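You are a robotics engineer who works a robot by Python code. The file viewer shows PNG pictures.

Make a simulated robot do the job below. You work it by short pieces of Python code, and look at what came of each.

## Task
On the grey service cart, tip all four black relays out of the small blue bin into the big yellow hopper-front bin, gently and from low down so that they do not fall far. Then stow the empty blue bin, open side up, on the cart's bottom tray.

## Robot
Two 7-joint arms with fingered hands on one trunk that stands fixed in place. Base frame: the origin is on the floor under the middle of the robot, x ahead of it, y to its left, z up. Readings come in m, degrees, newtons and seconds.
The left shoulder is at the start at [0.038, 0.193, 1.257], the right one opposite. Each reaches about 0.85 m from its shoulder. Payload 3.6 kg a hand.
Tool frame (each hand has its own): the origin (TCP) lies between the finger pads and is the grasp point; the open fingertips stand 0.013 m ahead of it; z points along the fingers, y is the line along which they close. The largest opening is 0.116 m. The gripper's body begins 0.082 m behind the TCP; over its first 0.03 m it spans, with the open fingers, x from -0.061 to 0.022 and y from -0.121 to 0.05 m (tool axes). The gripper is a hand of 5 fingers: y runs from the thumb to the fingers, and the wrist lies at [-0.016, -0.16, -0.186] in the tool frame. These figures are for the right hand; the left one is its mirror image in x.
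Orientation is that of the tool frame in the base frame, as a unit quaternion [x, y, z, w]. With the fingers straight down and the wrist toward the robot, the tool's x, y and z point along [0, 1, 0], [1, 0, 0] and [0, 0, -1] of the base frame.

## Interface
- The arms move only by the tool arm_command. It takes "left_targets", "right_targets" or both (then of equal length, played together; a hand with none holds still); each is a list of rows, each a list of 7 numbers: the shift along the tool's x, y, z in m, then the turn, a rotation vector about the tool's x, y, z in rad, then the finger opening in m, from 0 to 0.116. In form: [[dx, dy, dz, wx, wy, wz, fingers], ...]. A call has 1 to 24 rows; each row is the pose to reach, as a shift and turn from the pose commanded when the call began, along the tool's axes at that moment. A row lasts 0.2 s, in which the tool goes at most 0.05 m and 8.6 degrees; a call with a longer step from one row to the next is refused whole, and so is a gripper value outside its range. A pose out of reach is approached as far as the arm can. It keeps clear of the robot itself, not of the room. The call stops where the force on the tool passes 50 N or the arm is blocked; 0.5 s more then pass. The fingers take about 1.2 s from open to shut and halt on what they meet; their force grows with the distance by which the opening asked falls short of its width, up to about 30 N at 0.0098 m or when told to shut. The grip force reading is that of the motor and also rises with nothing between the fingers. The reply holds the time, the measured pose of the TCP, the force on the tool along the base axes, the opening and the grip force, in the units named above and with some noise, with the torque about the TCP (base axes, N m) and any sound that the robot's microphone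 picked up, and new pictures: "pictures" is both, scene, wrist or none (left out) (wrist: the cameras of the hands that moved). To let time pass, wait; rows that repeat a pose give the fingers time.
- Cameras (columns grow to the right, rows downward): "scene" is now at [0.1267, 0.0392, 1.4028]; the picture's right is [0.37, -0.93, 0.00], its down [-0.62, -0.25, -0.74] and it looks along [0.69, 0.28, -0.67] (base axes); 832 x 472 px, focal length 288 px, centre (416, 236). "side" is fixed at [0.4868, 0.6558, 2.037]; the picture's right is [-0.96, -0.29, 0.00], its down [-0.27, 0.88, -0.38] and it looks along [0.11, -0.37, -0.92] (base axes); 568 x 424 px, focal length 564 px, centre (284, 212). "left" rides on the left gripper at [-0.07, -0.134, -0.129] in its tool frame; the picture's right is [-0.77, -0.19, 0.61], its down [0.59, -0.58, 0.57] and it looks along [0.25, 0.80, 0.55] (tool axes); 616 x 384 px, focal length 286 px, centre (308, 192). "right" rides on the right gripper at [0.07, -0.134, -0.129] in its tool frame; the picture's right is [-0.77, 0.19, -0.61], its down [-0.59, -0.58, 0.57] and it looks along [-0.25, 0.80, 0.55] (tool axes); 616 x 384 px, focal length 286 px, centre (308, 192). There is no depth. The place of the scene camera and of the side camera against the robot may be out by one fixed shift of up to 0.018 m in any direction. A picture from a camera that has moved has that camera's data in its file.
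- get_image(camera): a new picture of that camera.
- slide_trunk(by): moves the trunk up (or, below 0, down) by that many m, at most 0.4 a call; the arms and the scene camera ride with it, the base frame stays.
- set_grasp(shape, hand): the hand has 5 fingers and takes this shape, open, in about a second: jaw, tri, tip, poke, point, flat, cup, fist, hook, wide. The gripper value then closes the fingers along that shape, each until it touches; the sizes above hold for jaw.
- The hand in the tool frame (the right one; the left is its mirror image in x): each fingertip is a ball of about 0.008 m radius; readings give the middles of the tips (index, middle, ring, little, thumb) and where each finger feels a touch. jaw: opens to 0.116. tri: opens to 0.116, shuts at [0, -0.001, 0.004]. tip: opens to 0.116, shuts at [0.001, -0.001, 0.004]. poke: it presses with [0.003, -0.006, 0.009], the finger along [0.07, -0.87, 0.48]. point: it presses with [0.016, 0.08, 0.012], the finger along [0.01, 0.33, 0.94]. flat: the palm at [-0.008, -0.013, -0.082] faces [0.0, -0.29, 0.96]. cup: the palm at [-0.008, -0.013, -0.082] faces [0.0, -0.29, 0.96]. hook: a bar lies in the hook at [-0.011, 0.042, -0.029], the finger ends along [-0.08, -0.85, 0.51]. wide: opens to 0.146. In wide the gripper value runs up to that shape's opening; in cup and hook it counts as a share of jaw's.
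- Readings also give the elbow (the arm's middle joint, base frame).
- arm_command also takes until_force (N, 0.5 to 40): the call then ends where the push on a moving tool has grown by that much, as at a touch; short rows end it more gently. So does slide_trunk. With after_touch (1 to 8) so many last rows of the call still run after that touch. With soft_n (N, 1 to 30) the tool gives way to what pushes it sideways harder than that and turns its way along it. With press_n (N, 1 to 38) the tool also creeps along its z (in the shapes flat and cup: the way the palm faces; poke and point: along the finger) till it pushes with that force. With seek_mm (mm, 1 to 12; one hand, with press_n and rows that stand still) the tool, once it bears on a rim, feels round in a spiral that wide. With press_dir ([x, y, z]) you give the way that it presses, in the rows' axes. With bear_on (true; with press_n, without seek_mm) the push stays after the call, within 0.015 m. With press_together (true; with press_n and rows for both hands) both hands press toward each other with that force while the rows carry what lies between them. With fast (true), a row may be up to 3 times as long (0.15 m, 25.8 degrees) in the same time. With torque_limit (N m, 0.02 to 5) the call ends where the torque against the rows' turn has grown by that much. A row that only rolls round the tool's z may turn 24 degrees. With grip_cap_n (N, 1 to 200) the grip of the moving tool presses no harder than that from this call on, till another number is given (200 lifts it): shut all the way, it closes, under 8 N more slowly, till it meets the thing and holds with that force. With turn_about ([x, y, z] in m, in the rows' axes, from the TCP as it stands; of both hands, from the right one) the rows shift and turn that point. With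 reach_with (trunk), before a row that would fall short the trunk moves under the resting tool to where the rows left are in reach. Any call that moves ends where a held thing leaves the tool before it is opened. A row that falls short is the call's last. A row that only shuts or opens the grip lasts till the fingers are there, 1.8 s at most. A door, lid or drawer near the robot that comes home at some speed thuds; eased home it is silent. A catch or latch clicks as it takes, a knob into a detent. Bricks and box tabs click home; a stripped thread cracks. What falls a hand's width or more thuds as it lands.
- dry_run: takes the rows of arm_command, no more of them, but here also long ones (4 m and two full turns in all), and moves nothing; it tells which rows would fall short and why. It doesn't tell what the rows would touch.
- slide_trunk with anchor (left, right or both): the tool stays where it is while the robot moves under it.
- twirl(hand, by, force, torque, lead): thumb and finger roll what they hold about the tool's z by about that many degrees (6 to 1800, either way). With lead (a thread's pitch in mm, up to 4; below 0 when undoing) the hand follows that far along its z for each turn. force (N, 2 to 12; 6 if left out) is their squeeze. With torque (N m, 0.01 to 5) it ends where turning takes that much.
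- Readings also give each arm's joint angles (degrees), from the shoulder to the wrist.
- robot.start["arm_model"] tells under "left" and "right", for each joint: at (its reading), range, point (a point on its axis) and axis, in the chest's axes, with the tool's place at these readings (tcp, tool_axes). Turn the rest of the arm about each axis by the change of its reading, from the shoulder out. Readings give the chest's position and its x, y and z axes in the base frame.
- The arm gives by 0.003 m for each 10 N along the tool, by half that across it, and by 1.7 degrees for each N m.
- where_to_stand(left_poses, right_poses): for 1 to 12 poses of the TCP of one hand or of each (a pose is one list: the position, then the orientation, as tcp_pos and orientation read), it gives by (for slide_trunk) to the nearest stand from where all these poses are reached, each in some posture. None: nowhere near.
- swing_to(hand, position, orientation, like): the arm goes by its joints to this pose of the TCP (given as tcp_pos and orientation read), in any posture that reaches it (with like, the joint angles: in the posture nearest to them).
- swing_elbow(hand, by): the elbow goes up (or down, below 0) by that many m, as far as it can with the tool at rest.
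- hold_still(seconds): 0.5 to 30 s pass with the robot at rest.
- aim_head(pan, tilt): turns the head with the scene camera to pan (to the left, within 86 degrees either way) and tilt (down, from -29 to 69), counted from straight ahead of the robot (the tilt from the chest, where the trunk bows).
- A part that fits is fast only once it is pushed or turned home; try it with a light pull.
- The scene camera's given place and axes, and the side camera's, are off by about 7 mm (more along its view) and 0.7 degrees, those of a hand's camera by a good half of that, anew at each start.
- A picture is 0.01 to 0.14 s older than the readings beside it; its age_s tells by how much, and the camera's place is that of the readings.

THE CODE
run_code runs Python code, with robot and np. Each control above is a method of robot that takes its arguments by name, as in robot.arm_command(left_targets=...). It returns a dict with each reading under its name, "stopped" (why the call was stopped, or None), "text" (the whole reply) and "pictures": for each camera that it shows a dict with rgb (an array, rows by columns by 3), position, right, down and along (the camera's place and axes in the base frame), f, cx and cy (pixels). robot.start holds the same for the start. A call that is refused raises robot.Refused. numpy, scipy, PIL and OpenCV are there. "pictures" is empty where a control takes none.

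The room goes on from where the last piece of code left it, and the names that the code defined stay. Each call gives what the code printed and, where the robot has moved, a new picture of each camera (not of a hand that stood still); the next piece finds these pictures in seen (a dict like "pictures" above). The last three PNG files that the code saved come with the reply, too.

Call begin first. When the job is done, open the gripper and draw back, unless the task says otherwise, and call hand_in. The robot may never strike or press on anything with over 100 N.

Request:
begin()

```text
The code runs in /workdir/runs/start0.
time_s: 0.0
left_tcp_pos: [0.3833, 0.4106, 1.2917]
left_orientation: [0.707, 0.707, 0.001, 0.0]
left_contact_force: [0.3, 0.2, 0.0]
left_ft_torque: [0.02, 0.02, 0.01]
left_width: 0.1161
left_gripper_force: 0.1
left_shape: jaw
left_fingertips: [[-0.0085, 0.0665, 0.0048], [0.0098, 0.0664, 0.0049], [0.0279, 0.0663, 0.0], [0.0444, 0.0658, -0.0205], [-0.0003, -0.0673, 0.0037]]
left_joint angles: [9.1, 82.8, 50.0, 115.3, 86.5, -99.8, 21.5]
left_elbow: [0.0731, 0.5023, 1.2432]
right_tcp_pos: [0.5966, 0.0425, 1.2676]
right_orientation: [0.706, 0.708, -0.001, -0.001]
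right_contact_force: [-0.2, 0.5, 0.2]
right_ft_torque: [0.0, -0.01, 0.0]
right_width: 0.1157
right_gripper_force: 0.1
right_shape: jaw
right_fingertips: [[0.0089, 0.0664, 0.0046], [-0.0107, 0.066, 0.0055], [-0.0285, 0.0657, 0.0], [-0.0442, 0.0666, -0.0196], [0.0006, -0.067, 0.004]]
right_joint angles: [93.5, 28.7, -43.7, 88.5, 44.8, -102.9, 61.6]
right_elbow: [0.3656, -0.2164, 1.3128]
trunk travel left (down, up): [-0.45, 0.312]
chest position: [0.0158, -0.001, 1.2578]
chest axes: [[0.9987, 0.0, -0.0511], [0.0, 1.0, -0.0005], [0.0511, 0.0005, 0.9987]]
head pan, tilt: [22.0, 41.9]
at 0 s; pictures: scene, right, left, side
```

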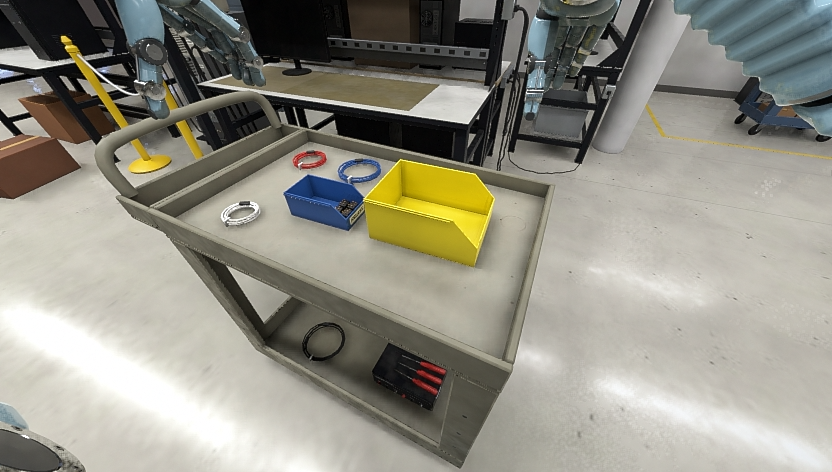

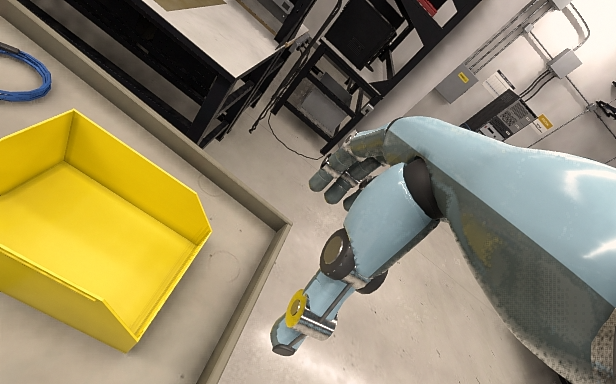

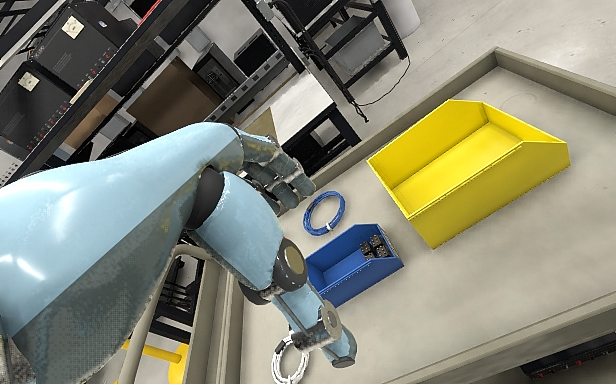

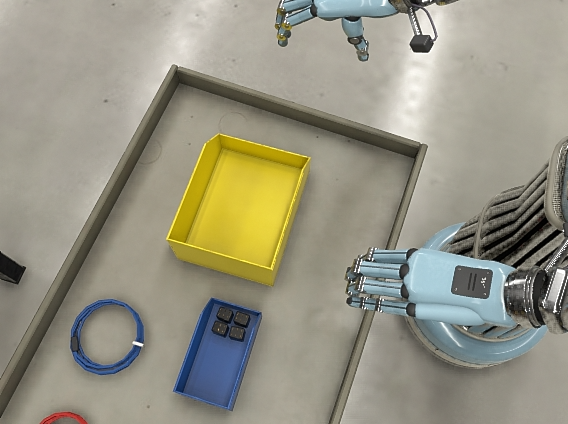

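```python
import os, json
from PIL import Image
print(robot.start.keys())
for k,v in robot.start['pictures'].items():
    print(k, {a:(b if a!='rgb' else b.shape) for a,b in v.items()})
print(robot.start['arm_model'])
print(os.listdir('.'))
def save(p,name,box=None,s=2):
    im=Image.fromarray(p['rgb'])
    if box: im=im.crop(box)
    im=im.resize((im.width*s,im.height*s),Image.LANCZOS); im.save(name)
P0=robot.start['pictures']
save(P0['scene'],'a.png',(80,80,580,472),3)
save(P0['side'],'b.png',(0,40,450,424),3)
save(P0['left'],'c.png',(250,30,616,384),3)
```

```text
dict_keys(['stopped', 'text', 'time_s', 'left_tcp_pos', 'left_orientation', 'left_contact_force', 'left_ft_torque', 'left_width', 'left_gripper_force', 'left_shape', 'left_fingertips', 'left_joint angles', 'left_elbow', 'right_tcp_pos', 'right_orientation', 'right_contact_force', 'right_ft_torque', 'right_width', 'right_gripper_force', 'right_shape', 'right_fingertips', 'right_joint angles', 'right_elbow', 'trunk travel left (down, up)', 'chest position', 'chest axes', 'head pan, tilt', 'pictures', 'arm_model'])
scene {'position': array([0.1267, 0.0392, 1.4028]), 'right': array([ 3.740e-01, -9.274e-01,  3.000e-04]), 'down': array([-0.6193, -0.25  , -0.7443]), 'along': array([ 0.6904,  0.2782, -0.6678]), 'f': 288.1, 'cx': 416.0, 'cy': 236.0, 'age_s': 0.018, 'rgb': (472, 832, 3)}
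right {'position': array([0.462 , 0.1126, 1.3974]), 'right': array([ 0.1887, -0.7692,  0.6105]), 'down': array([-0.5769, -0.5899, -0.565 ]), 'along': array([ 0.7947, -0.2455, -0.555 ]), 'f': 286.4, 'cx': 308.0, 'cy': 192.0, 'age_s': 0.026, 'rgb': (384, 616, 3)}
left {'position': array([0.2475, 0.3396, 1.4217]), 'right': array([-0.1856, -0.7696, -0.6109]), 'down': array([-0.5768,  0.5887, -0.5662]), 'along': array([ 0.7955,  0.2473, -0.5532]), 'f': 286.4, 'cx': 308.0, 'cy': 192.0, 'age_s': 0.023, 'rgb': (384, 616, 3)}
side {'position': array([0.4868, 0.6558, 2.037 ]), 'right': array([-0.9571, -0.2899,  0.    ]), 'down': array([-0.2677,  0.884 , -0.3831]), 'along': array([ 0.1111, -0.3667, -0.9237]), 'f': 563.7, 'cx': 284.0, 'cy': 212.0, 'age_s': 0.036, 'rgb': (424, 568, 3)}
{'left': {'at': [9.14, 82.84, 49.98, 115.26, 86.54, -99.8, 21.51], 'range': [[-66.0, 170.0], [-23.0, 147.0], [-147.0, 147.0], [2.0, 144.0], [-164.0, 164.0], [-115.0, 115.0], [-172.0, 172.0]], 'point': [[0.0196, 0.124, 0.0001], [0.0228, 0.192, 0.0004], [0.0289, 0.2847, -0.0108], [0.0585, 0.503, -0.012], [0.1078, 0.4967, 0.0708], [0.1951, 0.4258, 0.2312], [0.2378, 0.4258, 0.1965]], 'axis': [[0.0001, -0.9552, -0.296], [0.9872, -0.047, 0.1521], [-0.0655, -0.9907, 0.1192], [0.8493, -0.1181, -0.5145], [-0.4457, 0.3617, -0.8188], [-0.231, -0.9302, -0.2852], [-0.7764, -0.0004, 0.6302]], 'slides': [False, False, False, False, False, False, False], 'tcp': [0.3645, 0.4097, 0.0533], 'tool_axes': [[0.0, 1.0, 0.0005], [0.9987, 0.0, 0.0512], [0.0512, 0.0005, -0.9987]]}, 'right': {'at': [93.46, 28.65, -43.7, 88.48, 44.81, -102.85, 61.59], 'range': [[-66.0, 170.0], [-23.0, 147.0], [-147.0, 147.0], [2.0, 144.0], [-164.0, 164.0], [-115.0, 115.0], [-172.0, 172.0]], 'point': [[0.0196, -0.1251, 0.0], [0.0396, -0.1869, 0.0203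], [0.1312, -0.203, 0.0312], [0.3476, -0.2155, 0.0709], [0.387, -0.1422, 0.12], [0.4103, 0.0257, 0.218], [0.453, 0.0258, 0.1833]], 'axis': [[-0.0001, -0.9555, 0.2951], [0.0607, -0.2945, -0.9537], [0.9782, -0.1724, 0.1155], [-0.1854, -0.4761, 0.8596], [0.1192, 0.8574, 0.5006], [0.5559, -0.4754, 0.6819], [0.7755, 0.0014, -0.6313]], 'slides': [False, False, False, False, False, False, False], 'tcp': [0.5795, 0.0422, 0.0399], 'tool_axes': [[-0.0013, 1.0, 0.0005], [0.9988, 0.0013, 0.0498], [0.0498, 0.0006, -0.9988]]}}
['now.json', '.link', '.new', '.mark', '.shown', 'printed.txt', 'pics']
at 0 s; pictures: a.png, b.png, c.png
```

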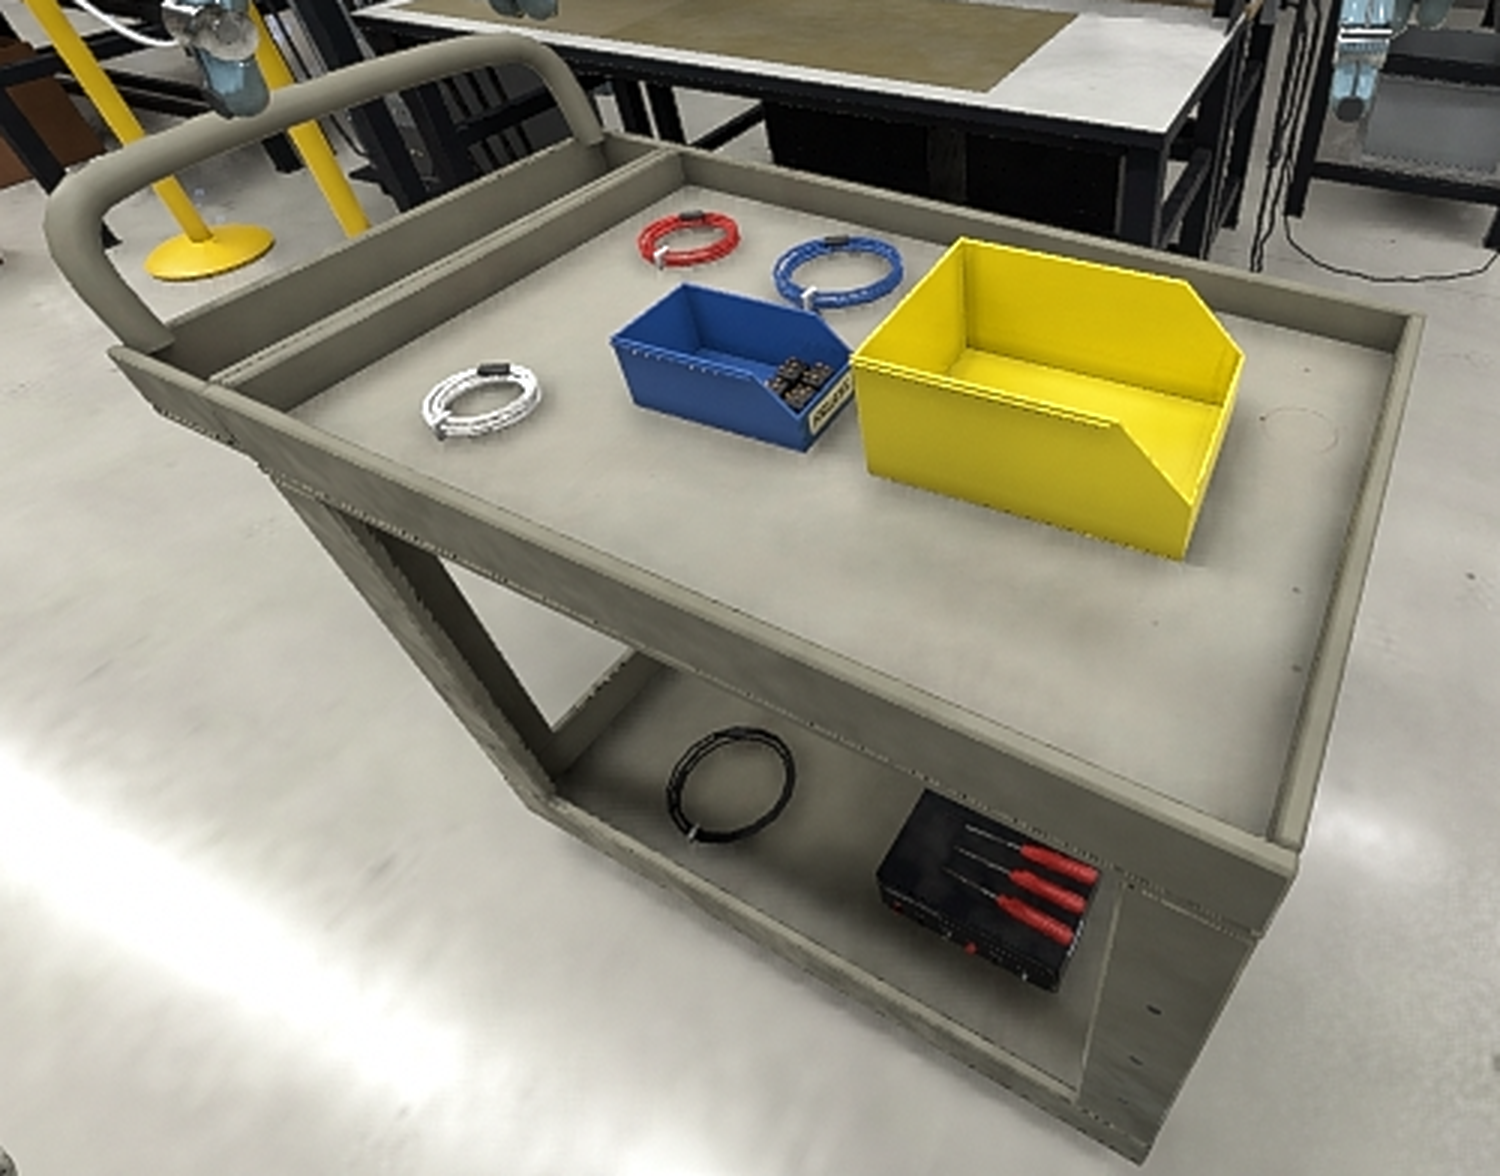

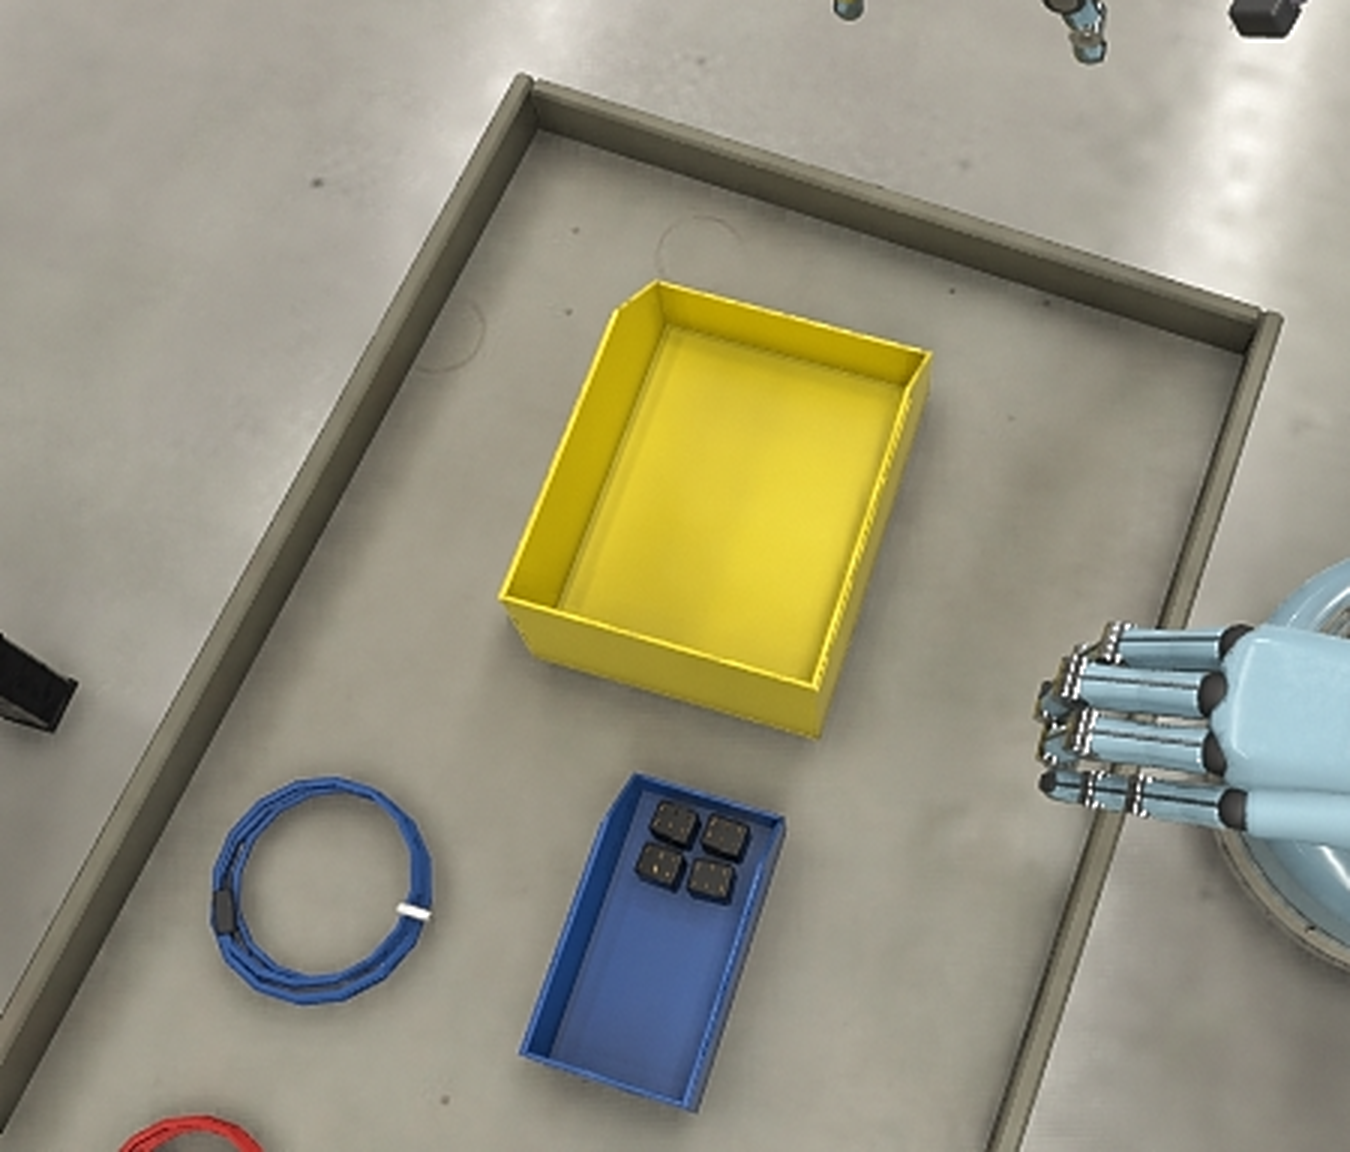

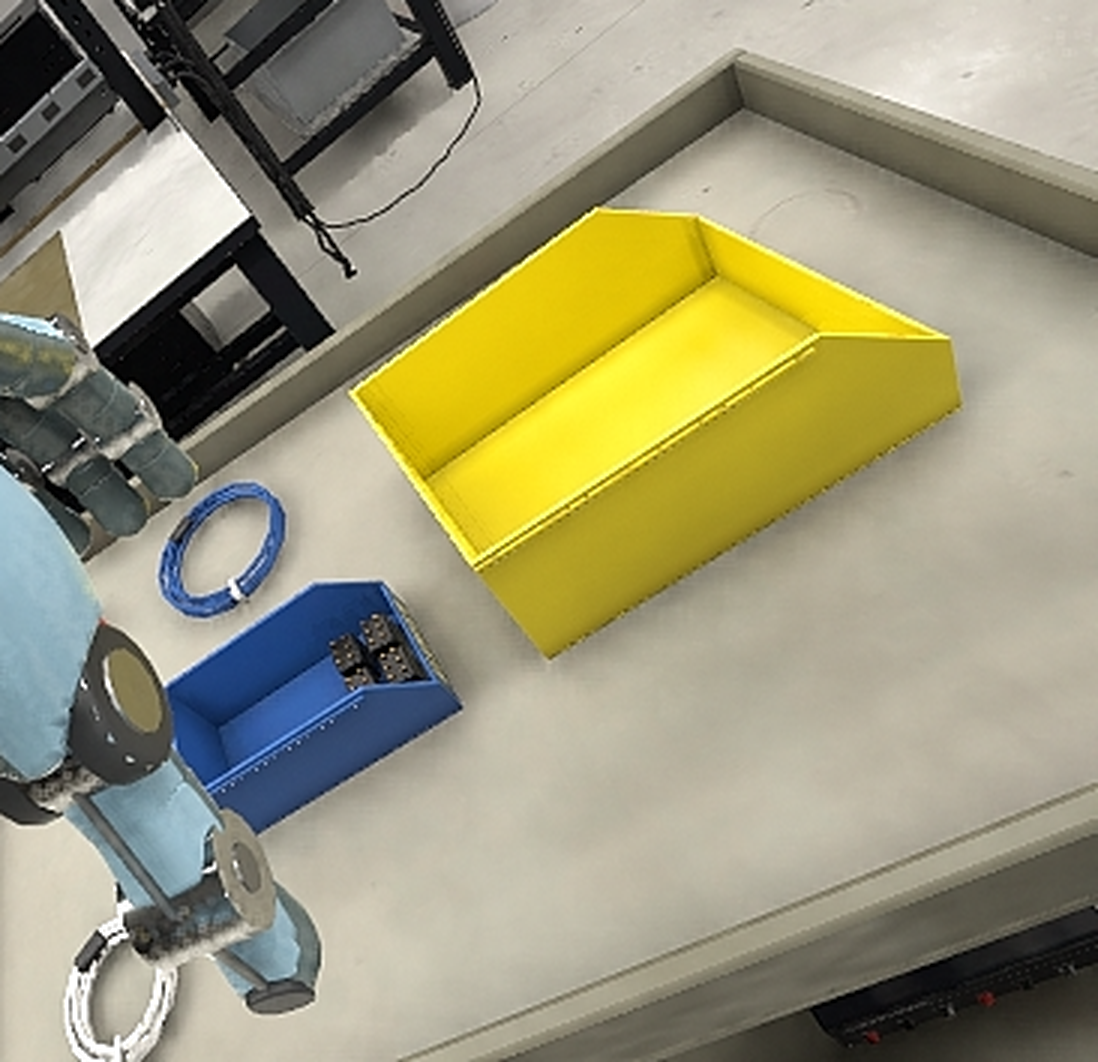

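```python
from scipy.spatial.transform import Rotation as Rot
np.set_printoptions(precision=4,suppress=True,linewidth=160)
def ray(p,u,v):
    d=np.array(p['along'])+np.array(p['right'])*(u-p['cx'])/p['f']+np.array(p['down'])*(v-p['cy'])/p['f']
    return np.array(p['position']),d/np.linalg.norm(d)
def proj(p,X):
    d=np.array(X)-np.array(p['position']); z=d@p['along']
    return np.array([p['cx']+p['f']*(d@p['right'])/z, p['cy']+p['f']*(d@p['down'])/z])
def tri(obs):
    A=np.zeros((3,3));b=np.zeros(3)
    for p,u,v in obs:
        o,d=ray(p,u,v);M=np.eye(3)-np.outer(d,d);A+=M;b+=M@o
    X=np.linalg.solve(A,b)
    return X,[np.round(proj(p,X)-[u,v],1).tolist() for p,u,v in obs]
def onz(p,u,v,z):
    o,d=ray(p,u,v);return o+d*(z-o[2])/d[2]
S=lambda u,v:(P0['scene'],80+u/3,80+v/3)
D=lambda u,v:(P0['side'],u/3,40+v/3)
L=lambda u,v:(P0['left'],250+u/3,30+v/3)
Rr=lambda u,v:(P0['right'],u,v)
pts={
'Y back near top':[S(853,357),D(820,688),L(478,565)],
'Y back far top':[S(961,239),D(502,598),L(352,393),Rr(74,110)],
'Y front far lip':[S(1245,355),D(657,282),L(697,215),Rr(211,231)],
'Y front near lip':[S(1192,503),D(931,352),L(948,338),Rr(137,338)],
'Y near chamf':[S(1117,422),L(820,335),Rr(103,300)],
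'Y far chamf':[S(1187,281),L(598,208),D(617,309),Rr(196,193)],
'Y back near bot':[S(870,473),D(819,739),L(551,659)],
'Y front near bot':[S(1184,559),L(961,405),Rr(127,352)],
'B back near top':[S(612,338),D(696,1110)],
'B back far top':[S(685,284),D(520,1054)],
'B front far lip':[D(637,773),L(384,582)],
'B front near lip':[S(806,421),D(786,817),L(441,683)],
'B front near bot':[S(806,451),L(462,707)],
'B far chamf':[S(817,313),L(314,583),D(602,825)],
'B near chamf':[S(757,380),L(361,688)],
'cart far right':[S(1424,316),D(524,75),L(738,52),Rr(292,224)],
'cart near right':[S(1298,856),D(1281,316)],
}
for k,o in pts.items(): print(k,*tri(o))
```

```text
Y back near top [0.5953 0.3603 1.0109] [[-0.7, 3.4], [1.1, -3.1], [-5.4, -1.5]]
Y back far top [0.8131 0.3608 1.0051] [[1.2, 3.5], [0.2, -3.1], [-3.7, -1.5], [-5.3, -1.7]]
Y front far lip [0.8093 0.0812 0.9482] [[0.2, 2.9], [1.0, -1.7], [-3.9, -2.0], [-2.2, -0.3]]
Y front near lip [0.6002 0.0825 0.9509] [[0.2, 2.8], [0.2, -1.0], [-6.1, -3.6], [-4.2, 3.3]]
Y near chamf [0.5984 0.1425 1.0123] [[1.4, 2.6], [-4.3, -4.0], [-6.5, 2.3]]
Y far chamf [0.8098 0.1421 1.0098] [[0.7, 3.3], [-4.5, -2.1], [1.3, -1.7], [-2.6, -0.4]]
Y back near bot [0.5979 0.3616 0.8869] [[-0.6, 2.7], [1.0, -2.5], [-4.8, -1.5]]
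Y front near bot [0.5998 0.0796 0.891 ] [[0.4, 2.7], [-4.4, -4.4], [-4.2, 2.4]]
B back near top [0.599  0.6218 0.968 ] [[-2.6, 1.0], [-2.3, -3.4]]
B back far top [0.7094 0.6239 0.9647] [[-1.3, 0.5], [-1.2, -2.1]]
B front far lip [0.7104 0.427  0.9024] [[-0.3, -1.6], [-0.6, 1.2]]
B front near lip [0.6024 0.4266 0.9216] [[-1.7, 3.0], [-0.1, -3.4], [-3.8, -1.7]]
B front near bot [0.5858 0.4179 0.9082] [[-1.4, 1.5], [-0.6, -2.8]]
B far chamf [0.71   0.4713 0.9578] [[-0.5, 3.2], [-4.7, -0.3], [0.5, -4.4]]
B near chamf [0.595  0.4595 0.9681] [[-1.0, 1.1], [-0.5, -2.1]]
cart far right [ 0.9772 -0.0743  0.9287] [[1.1, 2.6], [1.4, -0.5], [-3.3, -2.3], [-2.1, -0.8]]
cart near right [ 0.3655 -0.0224  0.9512] [[-2.9, 1.2], [-0.7, -2.1]]
at 0 s; pictures: none, as the robot has not moved
```

```python
from scipy.optimize import least_squares
def cam_adj(p,d):
    Rm=np.array([p['right'],p['down'],p['along']]).T
    U,_,Vt=np.linalg.svd(Rm);Rm=U@Vt
    R2=Rm@Rot.from_rotvec(d[3:]).as_matrix()
    q=dict(p);q['position']=np.array(p['position'])+Rm@d[:3];q['right'],q['down'],q['along']=R2.T
    return q
for k in P0: P0[k]['name']=k
pts2={k:v for k,v in pts.items() if k not in('B front far lip',)}
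def BA(pts,extra=None):
    names=['scene','side','left','right'];keys=list(pts)
    X0=np.array([tri(pts[k])[0] for k in keys])
    sig={'scene':[.01,.01,.012]+[.012]*3,'side':[.01,.01,.012]+[.012]*3,'left':[.003]*3+[.006]*3,'right':[.003]*3+[.006]*3}
    def f(x):
        dd={n:x[6*i:6*i+6] for i,n in enumerate(names)};X=x[24:].reshape(-1,3);r=[]
        cache={}
        for k,Xk in zip(keys,X):
            for p,u,v in pts[k]:
                if id(p) not in cache: cache[id(p)]=cam_adj(p,dd[p['name']])
                r+=list((proj(cache[id(p)],Xk)-[u,v])/0.7)
        for n in names:r+=list(dd[n]/sig[n])
        if extra: r+=list(extra(dict(zip(keys,X))))
        return np.array(r)
    s=least_squares(f,np.r_[np.zeros(24),X0.ravel()],loss='soft_l1')
    dd={n:s.x[6*i:6*i+6] for i,n in enumerate(names)};X=dict(zip(keys,s.x[24:].reshape(-1,3)))
    for k in keys: print(k,X[k],[np.round(proj(cam_adj(p,dd[p['name']]),X[k])-[u,v],1).tolist() for p,u,v in pts[k]])
    print(dd)
    return dd,X
def ex(X):
    t=[X[k][2] for k in['Y back near top','Y back far top','Y near chamf','Y far chamf']]
    return list((np.array(t)-np.mean(t))/0.001)+[(X['Y back near bot'][2]-X['Y front near bot'][2])/.001,(X['cart far right'][2]-X['cart near right'][2])/.002]
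DD,XX=BA(pts2,ex)
```

```text
Y back near top [0.6056 0.3595 0.9954] [[0.3, 0.3], [0.2, 0.0], [-0.4, -0.1]]
Y back far top [0.8217 0.3606 0.9953] [[0.2, 0.2], [-0.1, -0.0], [0.1, -0.1], [-0.1, -0.1]]
Y front far lip [0.8226 0.0754 0.9316] [[-0.6, -0.1], [-0.0, -0.3], [0.2, 0.3], [0.2, -0.1]]
Y front near lip [0.6094 0.0762 0.9317] [[-0.0, -0.2], [0.4, 0.7], [-0.9, -0.0], [0.6, 0.8]]
Y near chamf [0.6076 0.139  0.995 ] [[0.8, -0.6], [0.2, 0.0], [-0.3, -0.1]]
Y far chamf [0.8224 0.1381 0.9956] [[-0.1, 0.3], [-0.5, 0.2], [0.0, 0.0], [0.3, 0.4]]
Y back near bot [0.6089 0.3604 0.8674] [[0.5, -0.1], [0.4, 0.6], [-0.1, -0.3]]
Y front near bot [0.6094 0.0737 0.8675] [[-0.1, 0.2], [0.2, -0.0], [-0.0, -0.3]]
B back near top [0.6052 0.62   0.9504] [[-0.6, 0.2], [-0.2, -0.3]]
B back far top [0.718  0.621  0.9475] [[0.6, -0.2], [0.2, 0.3]]
B front near lip [0.6117 0.4271 0.9057] [[-1.0, -0.0], [-0.2, 0.2], [0.7, -0.5]]
B front near bot [0.6114 0.4304 0.8691] [[-0.0, 0.0], [-0.0, -0.0]]
B far chamf [0.7202 0.4716 0.9447] [[-0.2, 0.2], [-0.4, 0.5], [-0.1, -0.9]]
B near chamf [0.6223 0.4753 0.9327] [[0.4, -0.5], [0.1, 0.5]]
cart far right [ 0.9936 -0.0838  0.913 ] [[-0.1, -0.5], [-0.0, -0.1], [0.5, -0.4], [-0.9, -0.2]]
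cart near right [ 0.3717 -0.0384  0.9141] [[-0.3, 0.5], [-0.6, -0.3]]
{'scene': array([ 0.0023,  0.015 , -0.0032, -0.0008,  0.0044,  0.0041]), 'side': array([-0.0004, -0.0021,  0.0124,  0.0013, -0.0065,  0.0045]), 'left': array([-0.004 ,  0.0001,  0.0014,  0.0024, -0.0037, -0.0015]), 'right': array([ 0.0011,  0.0015, -0.0006,  0.0011, -0.0026, -0.0038])}
at 0 s; pictures: none, as the robot has not moved
```

```python
def Rtool(alpha,yaw=0,pitch=0):
    # y_tool=+x (yawed); alpha = angle of the fingers below horizontal, toward -y
    a=np.radians(alpha)
    z=np.array([0,-np.cos(a),-np.sin(a)]);y=np.array([1.,0,0]);x=np.cross(y,z)
    R=np.array([x,y,z]).T
    R=Rot.from_euler('y',-pitch,degrees=True).as_matrix()@R
    return Rot.from_euler('z',yaw,degrees=True).as_matrix()@R
def pose(p,R): return list(map(float,p))+list(map(float,Rot.from_matrix(R).as_quat()))
for al in [90,75,60,45,30]:
  for pi in [0,10,20]:
    r=robot.where_to_stand(left_poses=[pose([0.663,0.54,0.92],Rtool(al,0,pi))])
    print(al,pi,r['text'][:300].replace('\n',' | '))
for p in ([0.55,0.3,0.35],[0.55,0.3,0.25],[0.5,0.2,0.3],[0.6,0.4,0.3]):
    r=robot.where_to_stand(left_poses=[pose(p,Rtool(90))]);print(p,r['text'][:300].replace('\n',' | '))
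sc=cam_adj(P0['scene'],DD['scene'])
for nm,(u,v),z in [('near left rim',(112,350),.914),('div near',(215,383),.914),('near right',(1298,856),.914),('far left',(610,135),.914)]:
    print(nm,onz(sc,80+u/3,80+v/3,z))
for z in [0.1,0.15,0.2,0.25,0.3,0.35]:
    print(z,onz(sc,80+1143/3,80+1163/3,z),onz(sc,80+530/3,80+810/3,z))
```

```text
90 0 by: -0.3
90 10 by: -0.3
90 20 by: -0.3
75 0 by: None
75 10 by: -0.3
75 20 by: -0.3
60 0 by: None
60 10 by: None
60 20 by: -0.3
45 0 by: None
45 10 by: None
45 20 by: None
30 0 by: None
30 10 by: None
30 20 by: None
[0.55, 0.3, 0.35] by: -0.4
[0.55, 0.3, 0.25] by: -0.4
[0.5, 0.2, 0.3] by: -0.4
[0.6, 0.4, 0.3] by: -0.4
near left rim [0.4497 1.1079 0.914 ]
div near [0.4501 0.9598 0.914 ]
near right [ 0.3726 -0.0388  0.914 ]
far left [1.0722 1.0333 0.914 ]
0.1 [ 0.3707 -0.0385  0.1   ] [0.441  0.9603 0.1   ]
0.15 [ 0.3609 -0.0358  0.15  ] [0.4284 0.9244 0.15  ]
0.2 [ 0.351  -0.0331  0.2   ] [0.4159 0.8886 0.2   ]
0.25 [ 0.3412 -0.0303  0.25  ] [0.4033 0.8527 0.25  ]
0.3 [ 0.3314 -0.0276  0.3   ] [0.3908 0.8168 0.3   ]
0.35 [ 0.3215 -0.0248  0.35  ] [0.3782 0.781  0.35  ]
at 0 s; pictures: scene, side
```

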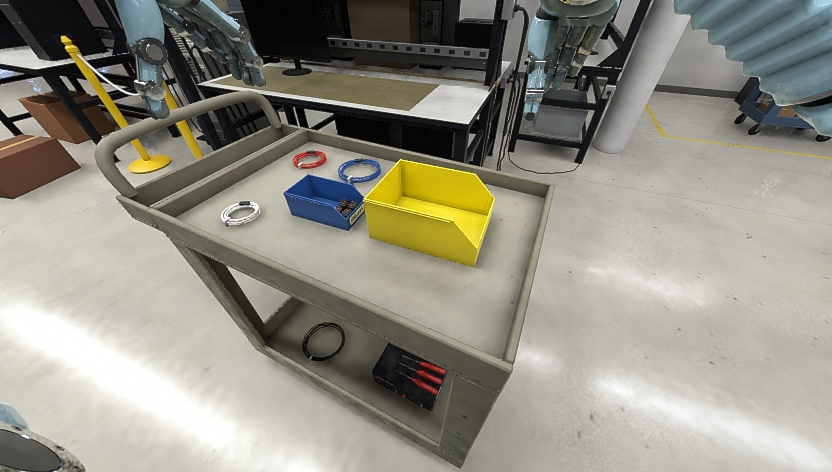

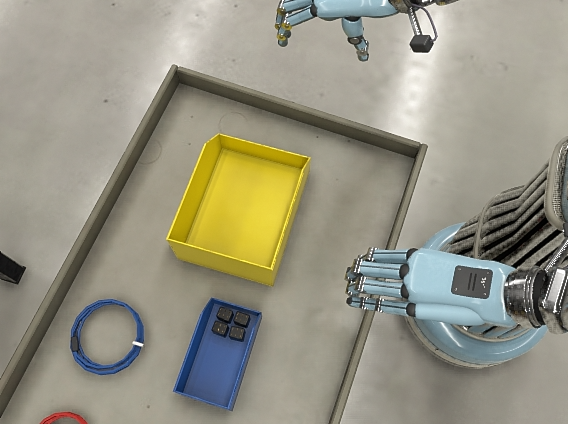

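```python
ST=dict(robot.start)
def upd(r):
    global ST
    for k,v in r.items():
        if k!='pictures': ST[k]=v
    return r
def cur(h): return np.array(ST[h+'_tcp_pos']),Rot.from_quat(ST[h+'_orientation']).as_matrix()
def brief(r,h='left'):
    print('stop:',r.get('stopped'),'| t',r.get('time_s'),'| pos',r.get(h+'_tcp_pos'),'q',r.get(h+'_orientation'),'F',r.get(h+'_contact_force'),'T',r.get(h+'_ft_torque'),'w',r.get(h+'_width'),'g',r.get(h+'_gripper_force'),'\n   j',r.get(h+'_joint angles'),'elb',r.get(h+'_elbow'),'chest',r.get('chest position'))
r=upd(robot.aim_head(pan=-45,tilt=50));save(r['pictures']['scene'],'a.png',None,1)
r=upd(robot.aim_head(pan=70,tilt=55));save(r['pictures']['scene'],'b.png',None,1)
r=upd(robot.aim_head(pan=25,tilt=66));save(r['pictures']['scene'],'c.png',None,2);P1=r['pictures']['scene'];P1['name']='scene'
print(r['text'])
```

```text
time_s: 5.6
left_tcp_pos: [0.3829, 0.4109, 1.2915]
left_orientation: [0.707, 0.707, 0.001, 0.0]
left_contact_force: [0.5, -1.2, 0.5]
left_ft_torque: [0.03, 0.02, 0.05]
left_width: 0.1161
left_gripper_force: 0.2
left_shape: jaw
left_fingertips: [[-0.0085, 0.0665, 0.0048], [0.0098, 0.0664, 0.0049], [0.0279, 0.0663, 0.0], [0.0444, 0.0658, -0.0205], [-0.0003, -0.0673, 0.0037]]
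left_joint angles: [9.1, 82.7, 50.1, 115.3, 86.5, -99.9, 21.5]
left_elbow: [0.0731, 0.5023, 1.2432]
right_tcp_pos: [0.5962, 0.0425, 1.2673]
right_orientation: [0.706, 0.708, -0.001, -0.001]
right_contact_force: [-0.2, 0.3, 0.3]
right_ft_torque: [0.0, -0.04, 0.05]
right_width: 0.1157
right_gripper_force: 0.0
right_shape: jaw
right_fingertips: [[0.0089, 0.0664, 0.0046], [-0.0107, 0.066, 0.0055], [-0.0285, 0.0657, 0.0], [-0.0442, 0.0666, -0.0196], [0.0006, -0.067, 0.004]]
right_joint angles: [93.4, 28.6, -43.7, 88.6, 44.8, -102.9, 61.6]
right_elbow: [0.3669, -0.2145, 1.3122]
trunk travel left (down, up): [-0.45, 0.312]
chest position: [0.0158, -0.001, 1.2578]
chest axes: [[0.9987, 0.0, -0.0511], [0.0, 1.0, -0.0005], [0.0511, 0.0005, 0.9987]]
head pan, tilt: [25.0, 66.0]
at 6 s; pictures: scene, side, a.png, b.png, c.png
```

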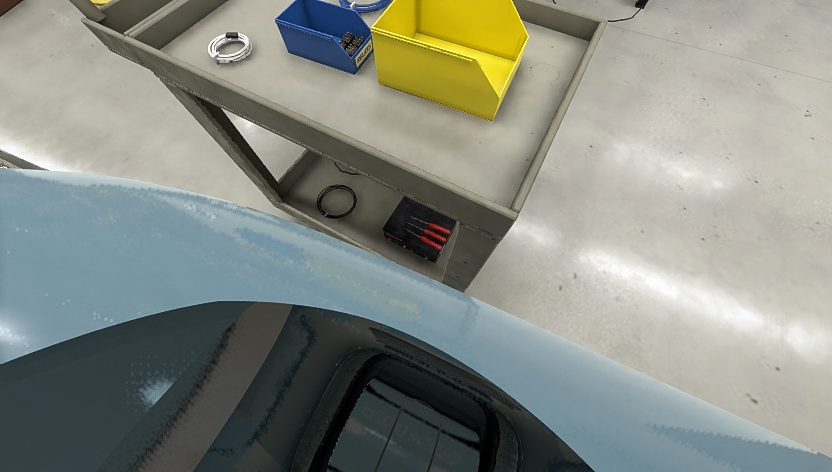

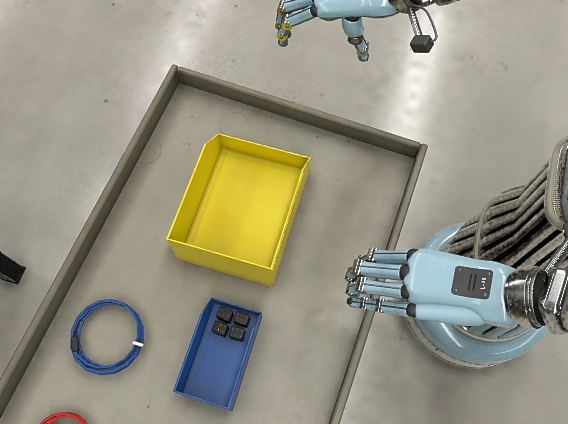

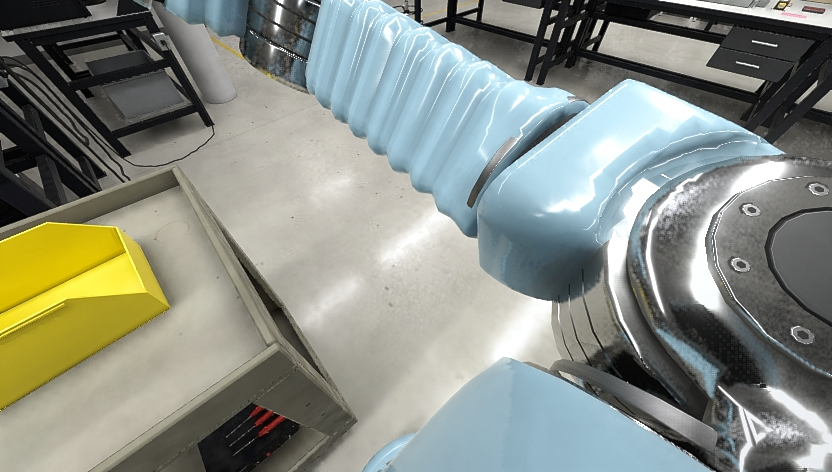

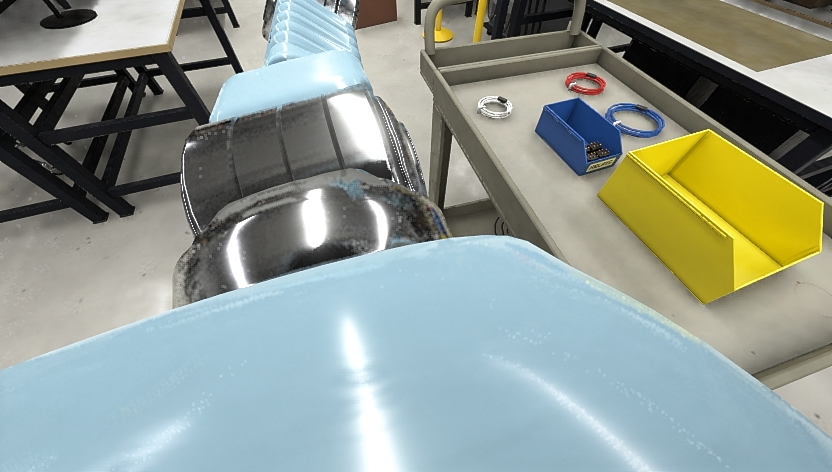

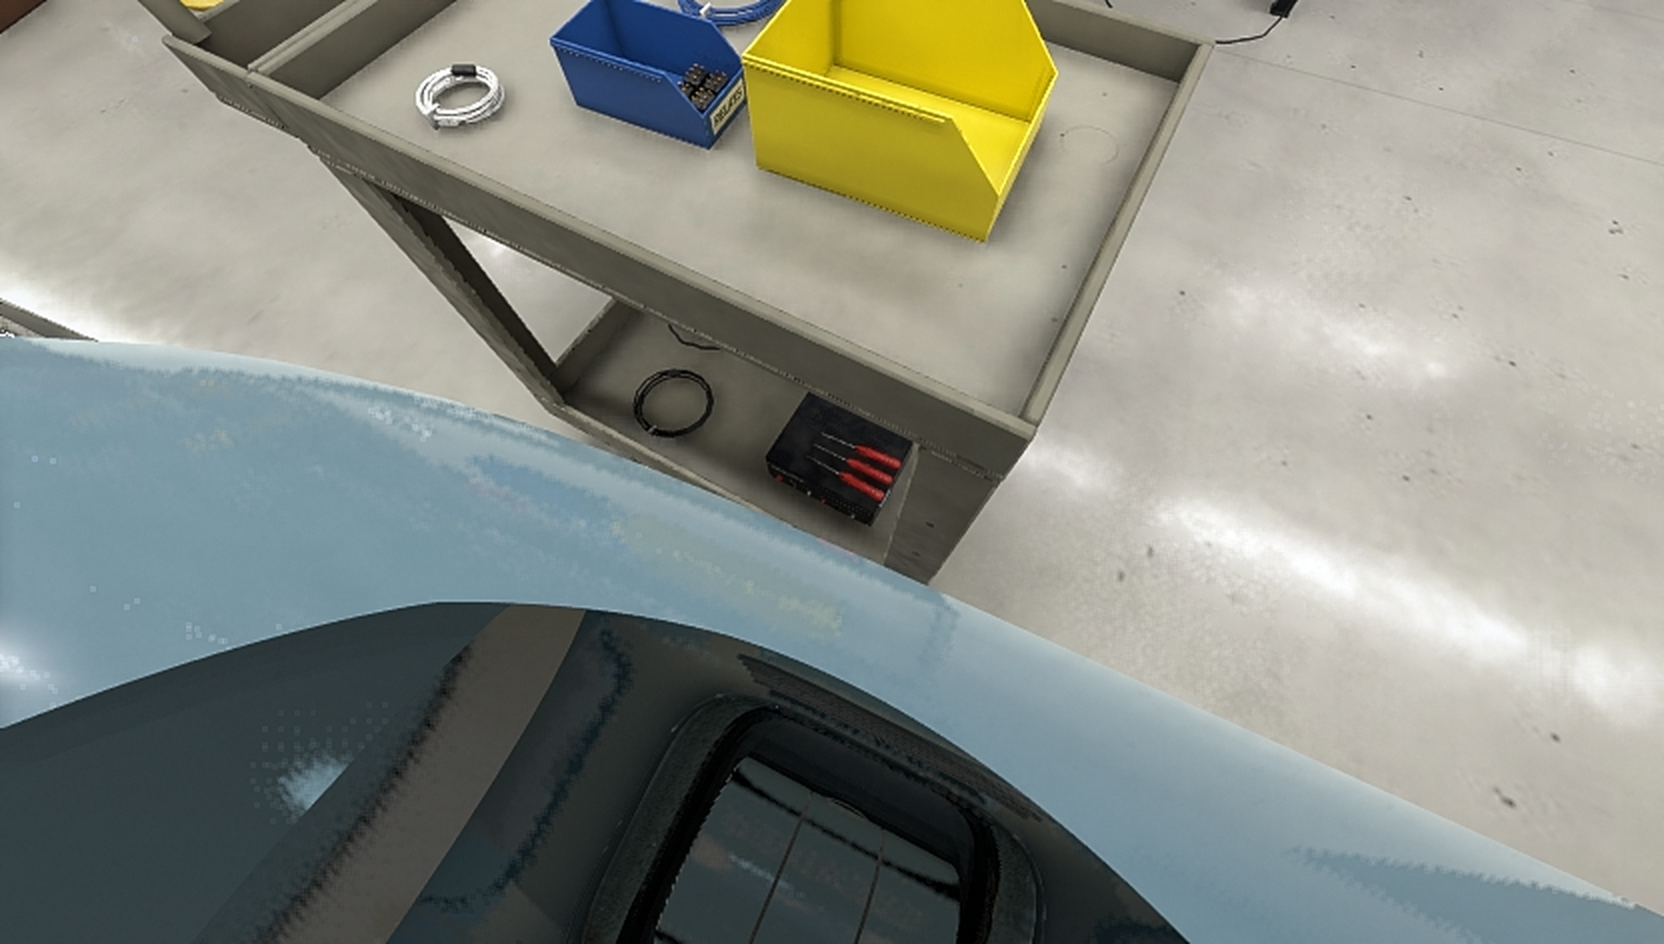

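```python
from scipy.spatial.transform import Slerp
def rows_for(h,path,w):
    p0,R0=cur(h);rows=[]
    for i,(p,R) in enumerate(path):
        wi=w[i] if hasattr(w,'__len__') else w
        rows.append([*map(float,R0.T@(np.array(p)-p0)),*map(float,Rot.from_matrix(R0.T@R).as_rotvec()),float(wi)])
    return rows
def interp(p0,R0,p1,R1,step=0.03,ang=6,nmin=1,ease=False):
    p0=np.array(p0,float);p1=np.array(p1,float)
    rv=Rot.from_matrix(R0.T@R1).as_rotvec()
    n=max(np.linalg.norm(p1-p0)/step,np.degrees(np.linalg.norm(rv))/ang)
    if ease:n*=1.5
    n=max(nmin,int(np.ceil(n)))
    out=[]
    for i in range(1,n+1):
        s=i/n
        if ease:s=s*s*(3-2*s)
        out.append((p0+(p1-p0)*s,R0@Rot.from_rotvec(rv*s).as_matrix()))
    return out
W={'left':0.116,'right':0.116}
def play(h,path,w=None,**kw):
    if w is None:w=W[h]
    W[h]=w
    for i in range(0,len(path),24):
        r=upd(robot.arm_command(**{h+'_targets':rows_for(h,path[i:i+24],w)},**kw))
        if r['stopped']:break
    return r
def dry(h,path,w=None):
    if w is None:w=W[h]
    r=robot.dry_run(**{h+'_targets':rows_for(h,path,w)});return r['text']
def move(h,p,R=None,w=None,step=0.03,ang=6,ease=False,**kw):
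    p0,R0=cur(h)
    if R is None:R=R0
    r=play(h,interp(p0,R0,p,R,step,ang,ease=ease),w,**kw)
    p1,R1=cur(h)
    print('err mm',np.round((p1-p)*1000,1),'deg',round(np.degrees(Rot.from_matrix(R1.T@R).magnitude()),2));brief(r,h)
    return r
upd(robot.aim_head(pan=22,tilt=42))
print(dry('right',[([0.45,-0.2,1.27],Rtool(90,-15)),([0.33,-0.42,1.22],Rtool(90,-20))]))
r=move('right',[0.45,-0.2,1.27],Rtool(90,-15))
r=move('right',[0.33,-0.42,1.22],Rtool(90,-20))
r=upd(robot.slide_trunk(by=-0.1));print(r['text'])
```

```text
every row is in reach
right fingertips at the last pose, as now bent (base frame): [[0.395, -0.433, 1.215], [0.388, -0.451, 1.215], [0.382, -0.468, 1.22], [0.376, -0.483, 1.24], [0.267, -0.396, 1.216]]
err mm [0.  0.5 0.7] deg 0.17
stop: None | t 9.4 | pos [0.45, -0.1995, 1.2707] q [0.793, 0.609, 0.001, -0.001] F [0.2, 0.5, -0.6] T [0.02, 0.01, -0.03] w 0.1157 g 0.2 
   j [91.3, 81.8, -46.3, 132.4, 75.9, -101.4, 82.3] elb [0.2145, -0.4386, 1.3783] chest [0.0143, -0.0, 1.2616]
err mm [-0.2  1.6  0.2] deg 0.42
stop: None | t 11.6 | pos [0.3298, -0.4184, 1.2202] q [0.818, 0.575, 0.003, 0.001] F [0.3, -0.8, 0.4] T [-0.01, 0.0, 0.03] w 0.1157 g 0.1 
   j [82.7, 146.7, -68.1, 140.0, 90.0, -51.6, 45.0] elb [-0.1138, -0.4244, 1.3882] chest [0.0154, -0.001, 1.2583]
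time_s: 13.3
left_tcp_pos: [0.3825, 0.4118, 1.1932]
left_orientation: [0.707, 0.707, 0.001, 0.001]
left_contact_force: [0.9, -0.4, 0.2]
left_ft_torque: [0.04, 0.01, 0.05]
left_width: 0.1161
left_gripper_force: 0.0
left_shape: jaw
left_fingertips: [[-0.0085, 0.0665, 0.0048], [0.0098, 0.0664, 0.0049], [0.0279, 0.0663, 0.0], [0.0444, 0.0658, -0.0205], [-0.0003, -0.0673, 0.0037]]
left_joint angles: [13.4, 79.9, 55.3, 117.5, 86.4, -106.1, 21.6]
left_elbow: [0.0996, 0.504, 1.1268]
right_tcp_pos: [0.3318, -0.4193, 1.1187]
right_orientation: [0.819, 0.573, -0.002, 0.0]
right_contact_force: [0.1, 0.9, -0.1]
right_ft_torque: [-0.04, 0.02, 0.02]
right_width: 0.1157
right_gripper_force: 0.1
right_shape: jaw
right_fingertips: [[0.0089, 0.0664, 0.0046], [-0.0107, 0.066, 0.0055], [-0.0285, 0.0657, 0.0], [-0.0442, 0.0666, -0.0196], [0.0006, -0.067, 0.004]]
right_joint angles: [126.0, 147.0, -89.3, 141.9, 83.3, -77.3, 40.6]
right_elbow: [-0.0715, -0.4591, 1.1773]
trunk travel left (down, up): [-0.35, 0.412]
chest position: [0.0338, 0.0001, 1.1597]
chest axes: [[0.9934, 0.0001, -0.1144], [-0.0001, 1.0, 0.0], [0.1144, 0.0, 0.9934]]
head pan, tilt: [22.1, 42.1]
at 13 s; pictures: scene, right, left, side
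```

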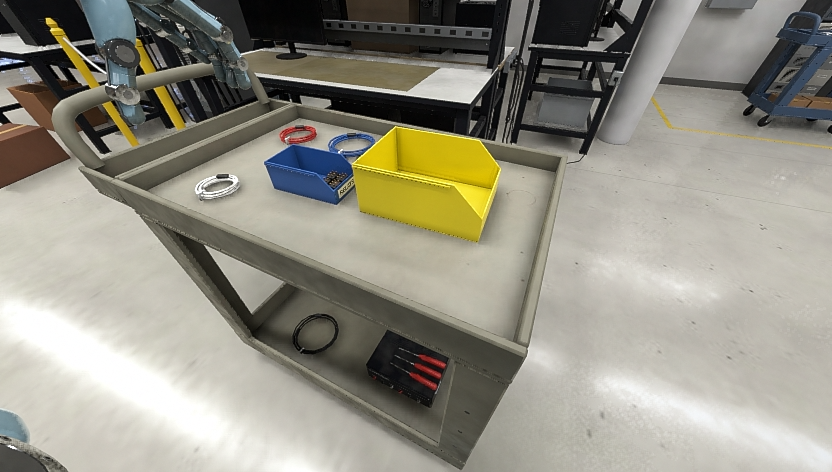

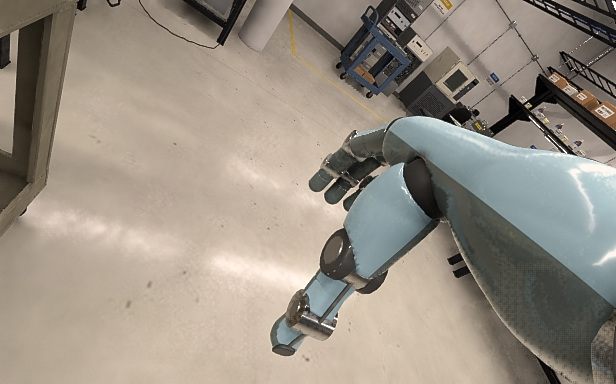

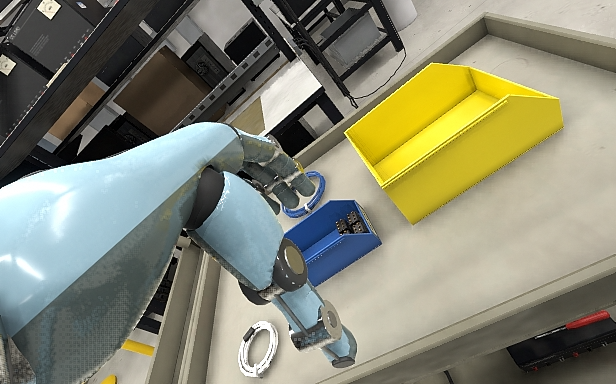

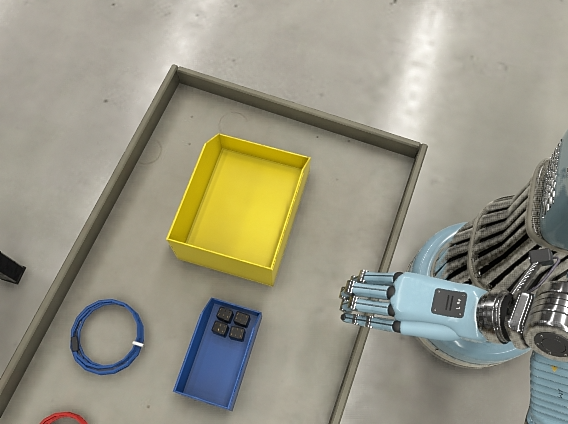

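```python
PS={'s1':seen['scene'],'l1':seen['left']};PS['s1']['name']='scene';PS['l1']['name']='left'
AM=robot.start['arm_model']
def chest_now(): return np.array(ST['chest position']),np.array(ST['chest axes']).T
def chest_at(z):
    d=1.2578-z
    pit=np.radians(2.93+37*d)
    return np.array([0.0158+0.183*d,0,z]),Rot.from_euler('y',pit).as_matrix()
def rodr(a,t):
    K=np.array([[0,-a[2],a[1]],[a[2],0,-a[0]],[-a[1],a[0],0]]);return np.eye(3)+np.sin(t)*K+(1-np.cos(t))*K@K
AMn={h:dict(at=np.array(m['at']),pt=np.array(m['point']),ax=np.array(m['axis'])/np.linalg.norm(m['axis'],axis=1)[:,None],tcp=np.array(m['tcp']),Rt=Rot.from_matrix(np.array(m['tool_axes']).T).as_matrix(),rg=np.array(m['range'])) for h,m in AM.items()}
def fk(h,q,ch=None):
    m=AMn[h];c,Rc=ch if ch is not None else chest_now()
    R=Rc.copy();t=c.copy();P=[];A=[]
    for i in range(7):
        P.append(R@m['pt'][i]+t);A.append(R@m['ax'][i])
        Ri=rodr(m['ax'][i],np.radians(q[i]-m['at'][i]))
        t=t+R@(m['pt'][i]-Ri@m['pt'][i]);R=R@Ri
    return R@m['tcp']+t,R@m['Rt'],np.array(P),np.array(A)
def ik(h,p,R,q0,ch=None,it=60,margin=3):
    m=AMn[h];q=np.array(q0,float);lo=m['rg'][:,0]+margin;hi=m['rg'][:,1]-margin
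    for k in range(it):
        pp,RR,P,A=fk(h,q,ch)
        e=np.r_[p-pp,0.25*Rot.from_matrix(R@RR.T).as_rotvec()]
        if np.linalg.norm(e)<2e-4:break
        J=np.vstack([np.cross(A,pp-P).T,0.25*A.T])
        free=np.ones(7)
        for _ in range(2):
            Jf=J*free
            dq=Jf.T@np.linalg.solve(Jf@Jf.T+2e-4*np.eye(6),e)
            bad=((q<=lo+1e-6)&(dq<0))|((q>=hi-1e-6)&(dq>0))
            if not bad.any():break
            free[bad]=0
        dq=np.degrees(dq);dq*=min(1,15/max(1e-9,abs(dq).max()))
        q=np.clip(q+dq,lo,hi)
    return q,np.linalg.norm(e),P
for h in ['left','right']:
    p,R,P,A=fk(h,ST[h+'_joint angles']);print(p,cur(h)[0],np.degrees(Rot.from_matrix(R.T@cur(h)[1]).magnitude()),P[3],ST[h+'_elbow'])
q=np.array([10,25,0,70,0,0,0.]);p,R,P,A=fk('right',q);print(p,R,P)
q=np.array([10,25,0,70,0,0,0.]);p,R,P,A=fk('left',q);print(p,R,P)
```

```text
[0.3808 0.4099 1.1939] [0.3825 0.4118 1.1932] 0.1583115665251435 [0.0992 0.5012 1.1286] [0.0996, 0.504, 1.1268]
[ 0.3303 -0.4207  1.1194] [ 0.3318 -0.4193  1.1187] 0.08368373282852037 [-0.0725 -0.4613  1.1793] [-0.0715, -0.4591, 1.1773]
[ 0.6012 -0.3822  0.6784] [[-0.0245  0.8987  0.4377]
 [ 0.9071  0.204  -0.3681]
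 [-0.4202  0.388  -0.8203]] [[ 0.0533 -0.125   1.1575]
 [ 0.0567 -0.193   1.1574]
 [ 0.0633 -0.2321  1.0726]
 [ 0.1075 -0.3218  0.8762]
 [ 0.188  -0.3425  0.8269]
 [ 0.3761 -0.361   0.7759]
 [ 0.429  -0.3662  0.7616]]
[0.6011 0.3817 0.6787] [[ 0.0246  0.8987  0.4378]
 [ 0.9067 -0.2045  0.3688]
 [ 0.4209  0.3879 -0.8199]] [[0.0533 0.1241 1.1576]
 [0.0568 0.1921 1.1575]
 [0.0632 0.2312 1.0728]
 [0.1075 0.3211 0.8766]
 [0.1878 0.3418 0.8272]
 [0.3761 0.3604 0.7762]
 [0.4289 0.3656 0.7618]]
at 13 s; pictures: none, as the robot has not moved
```

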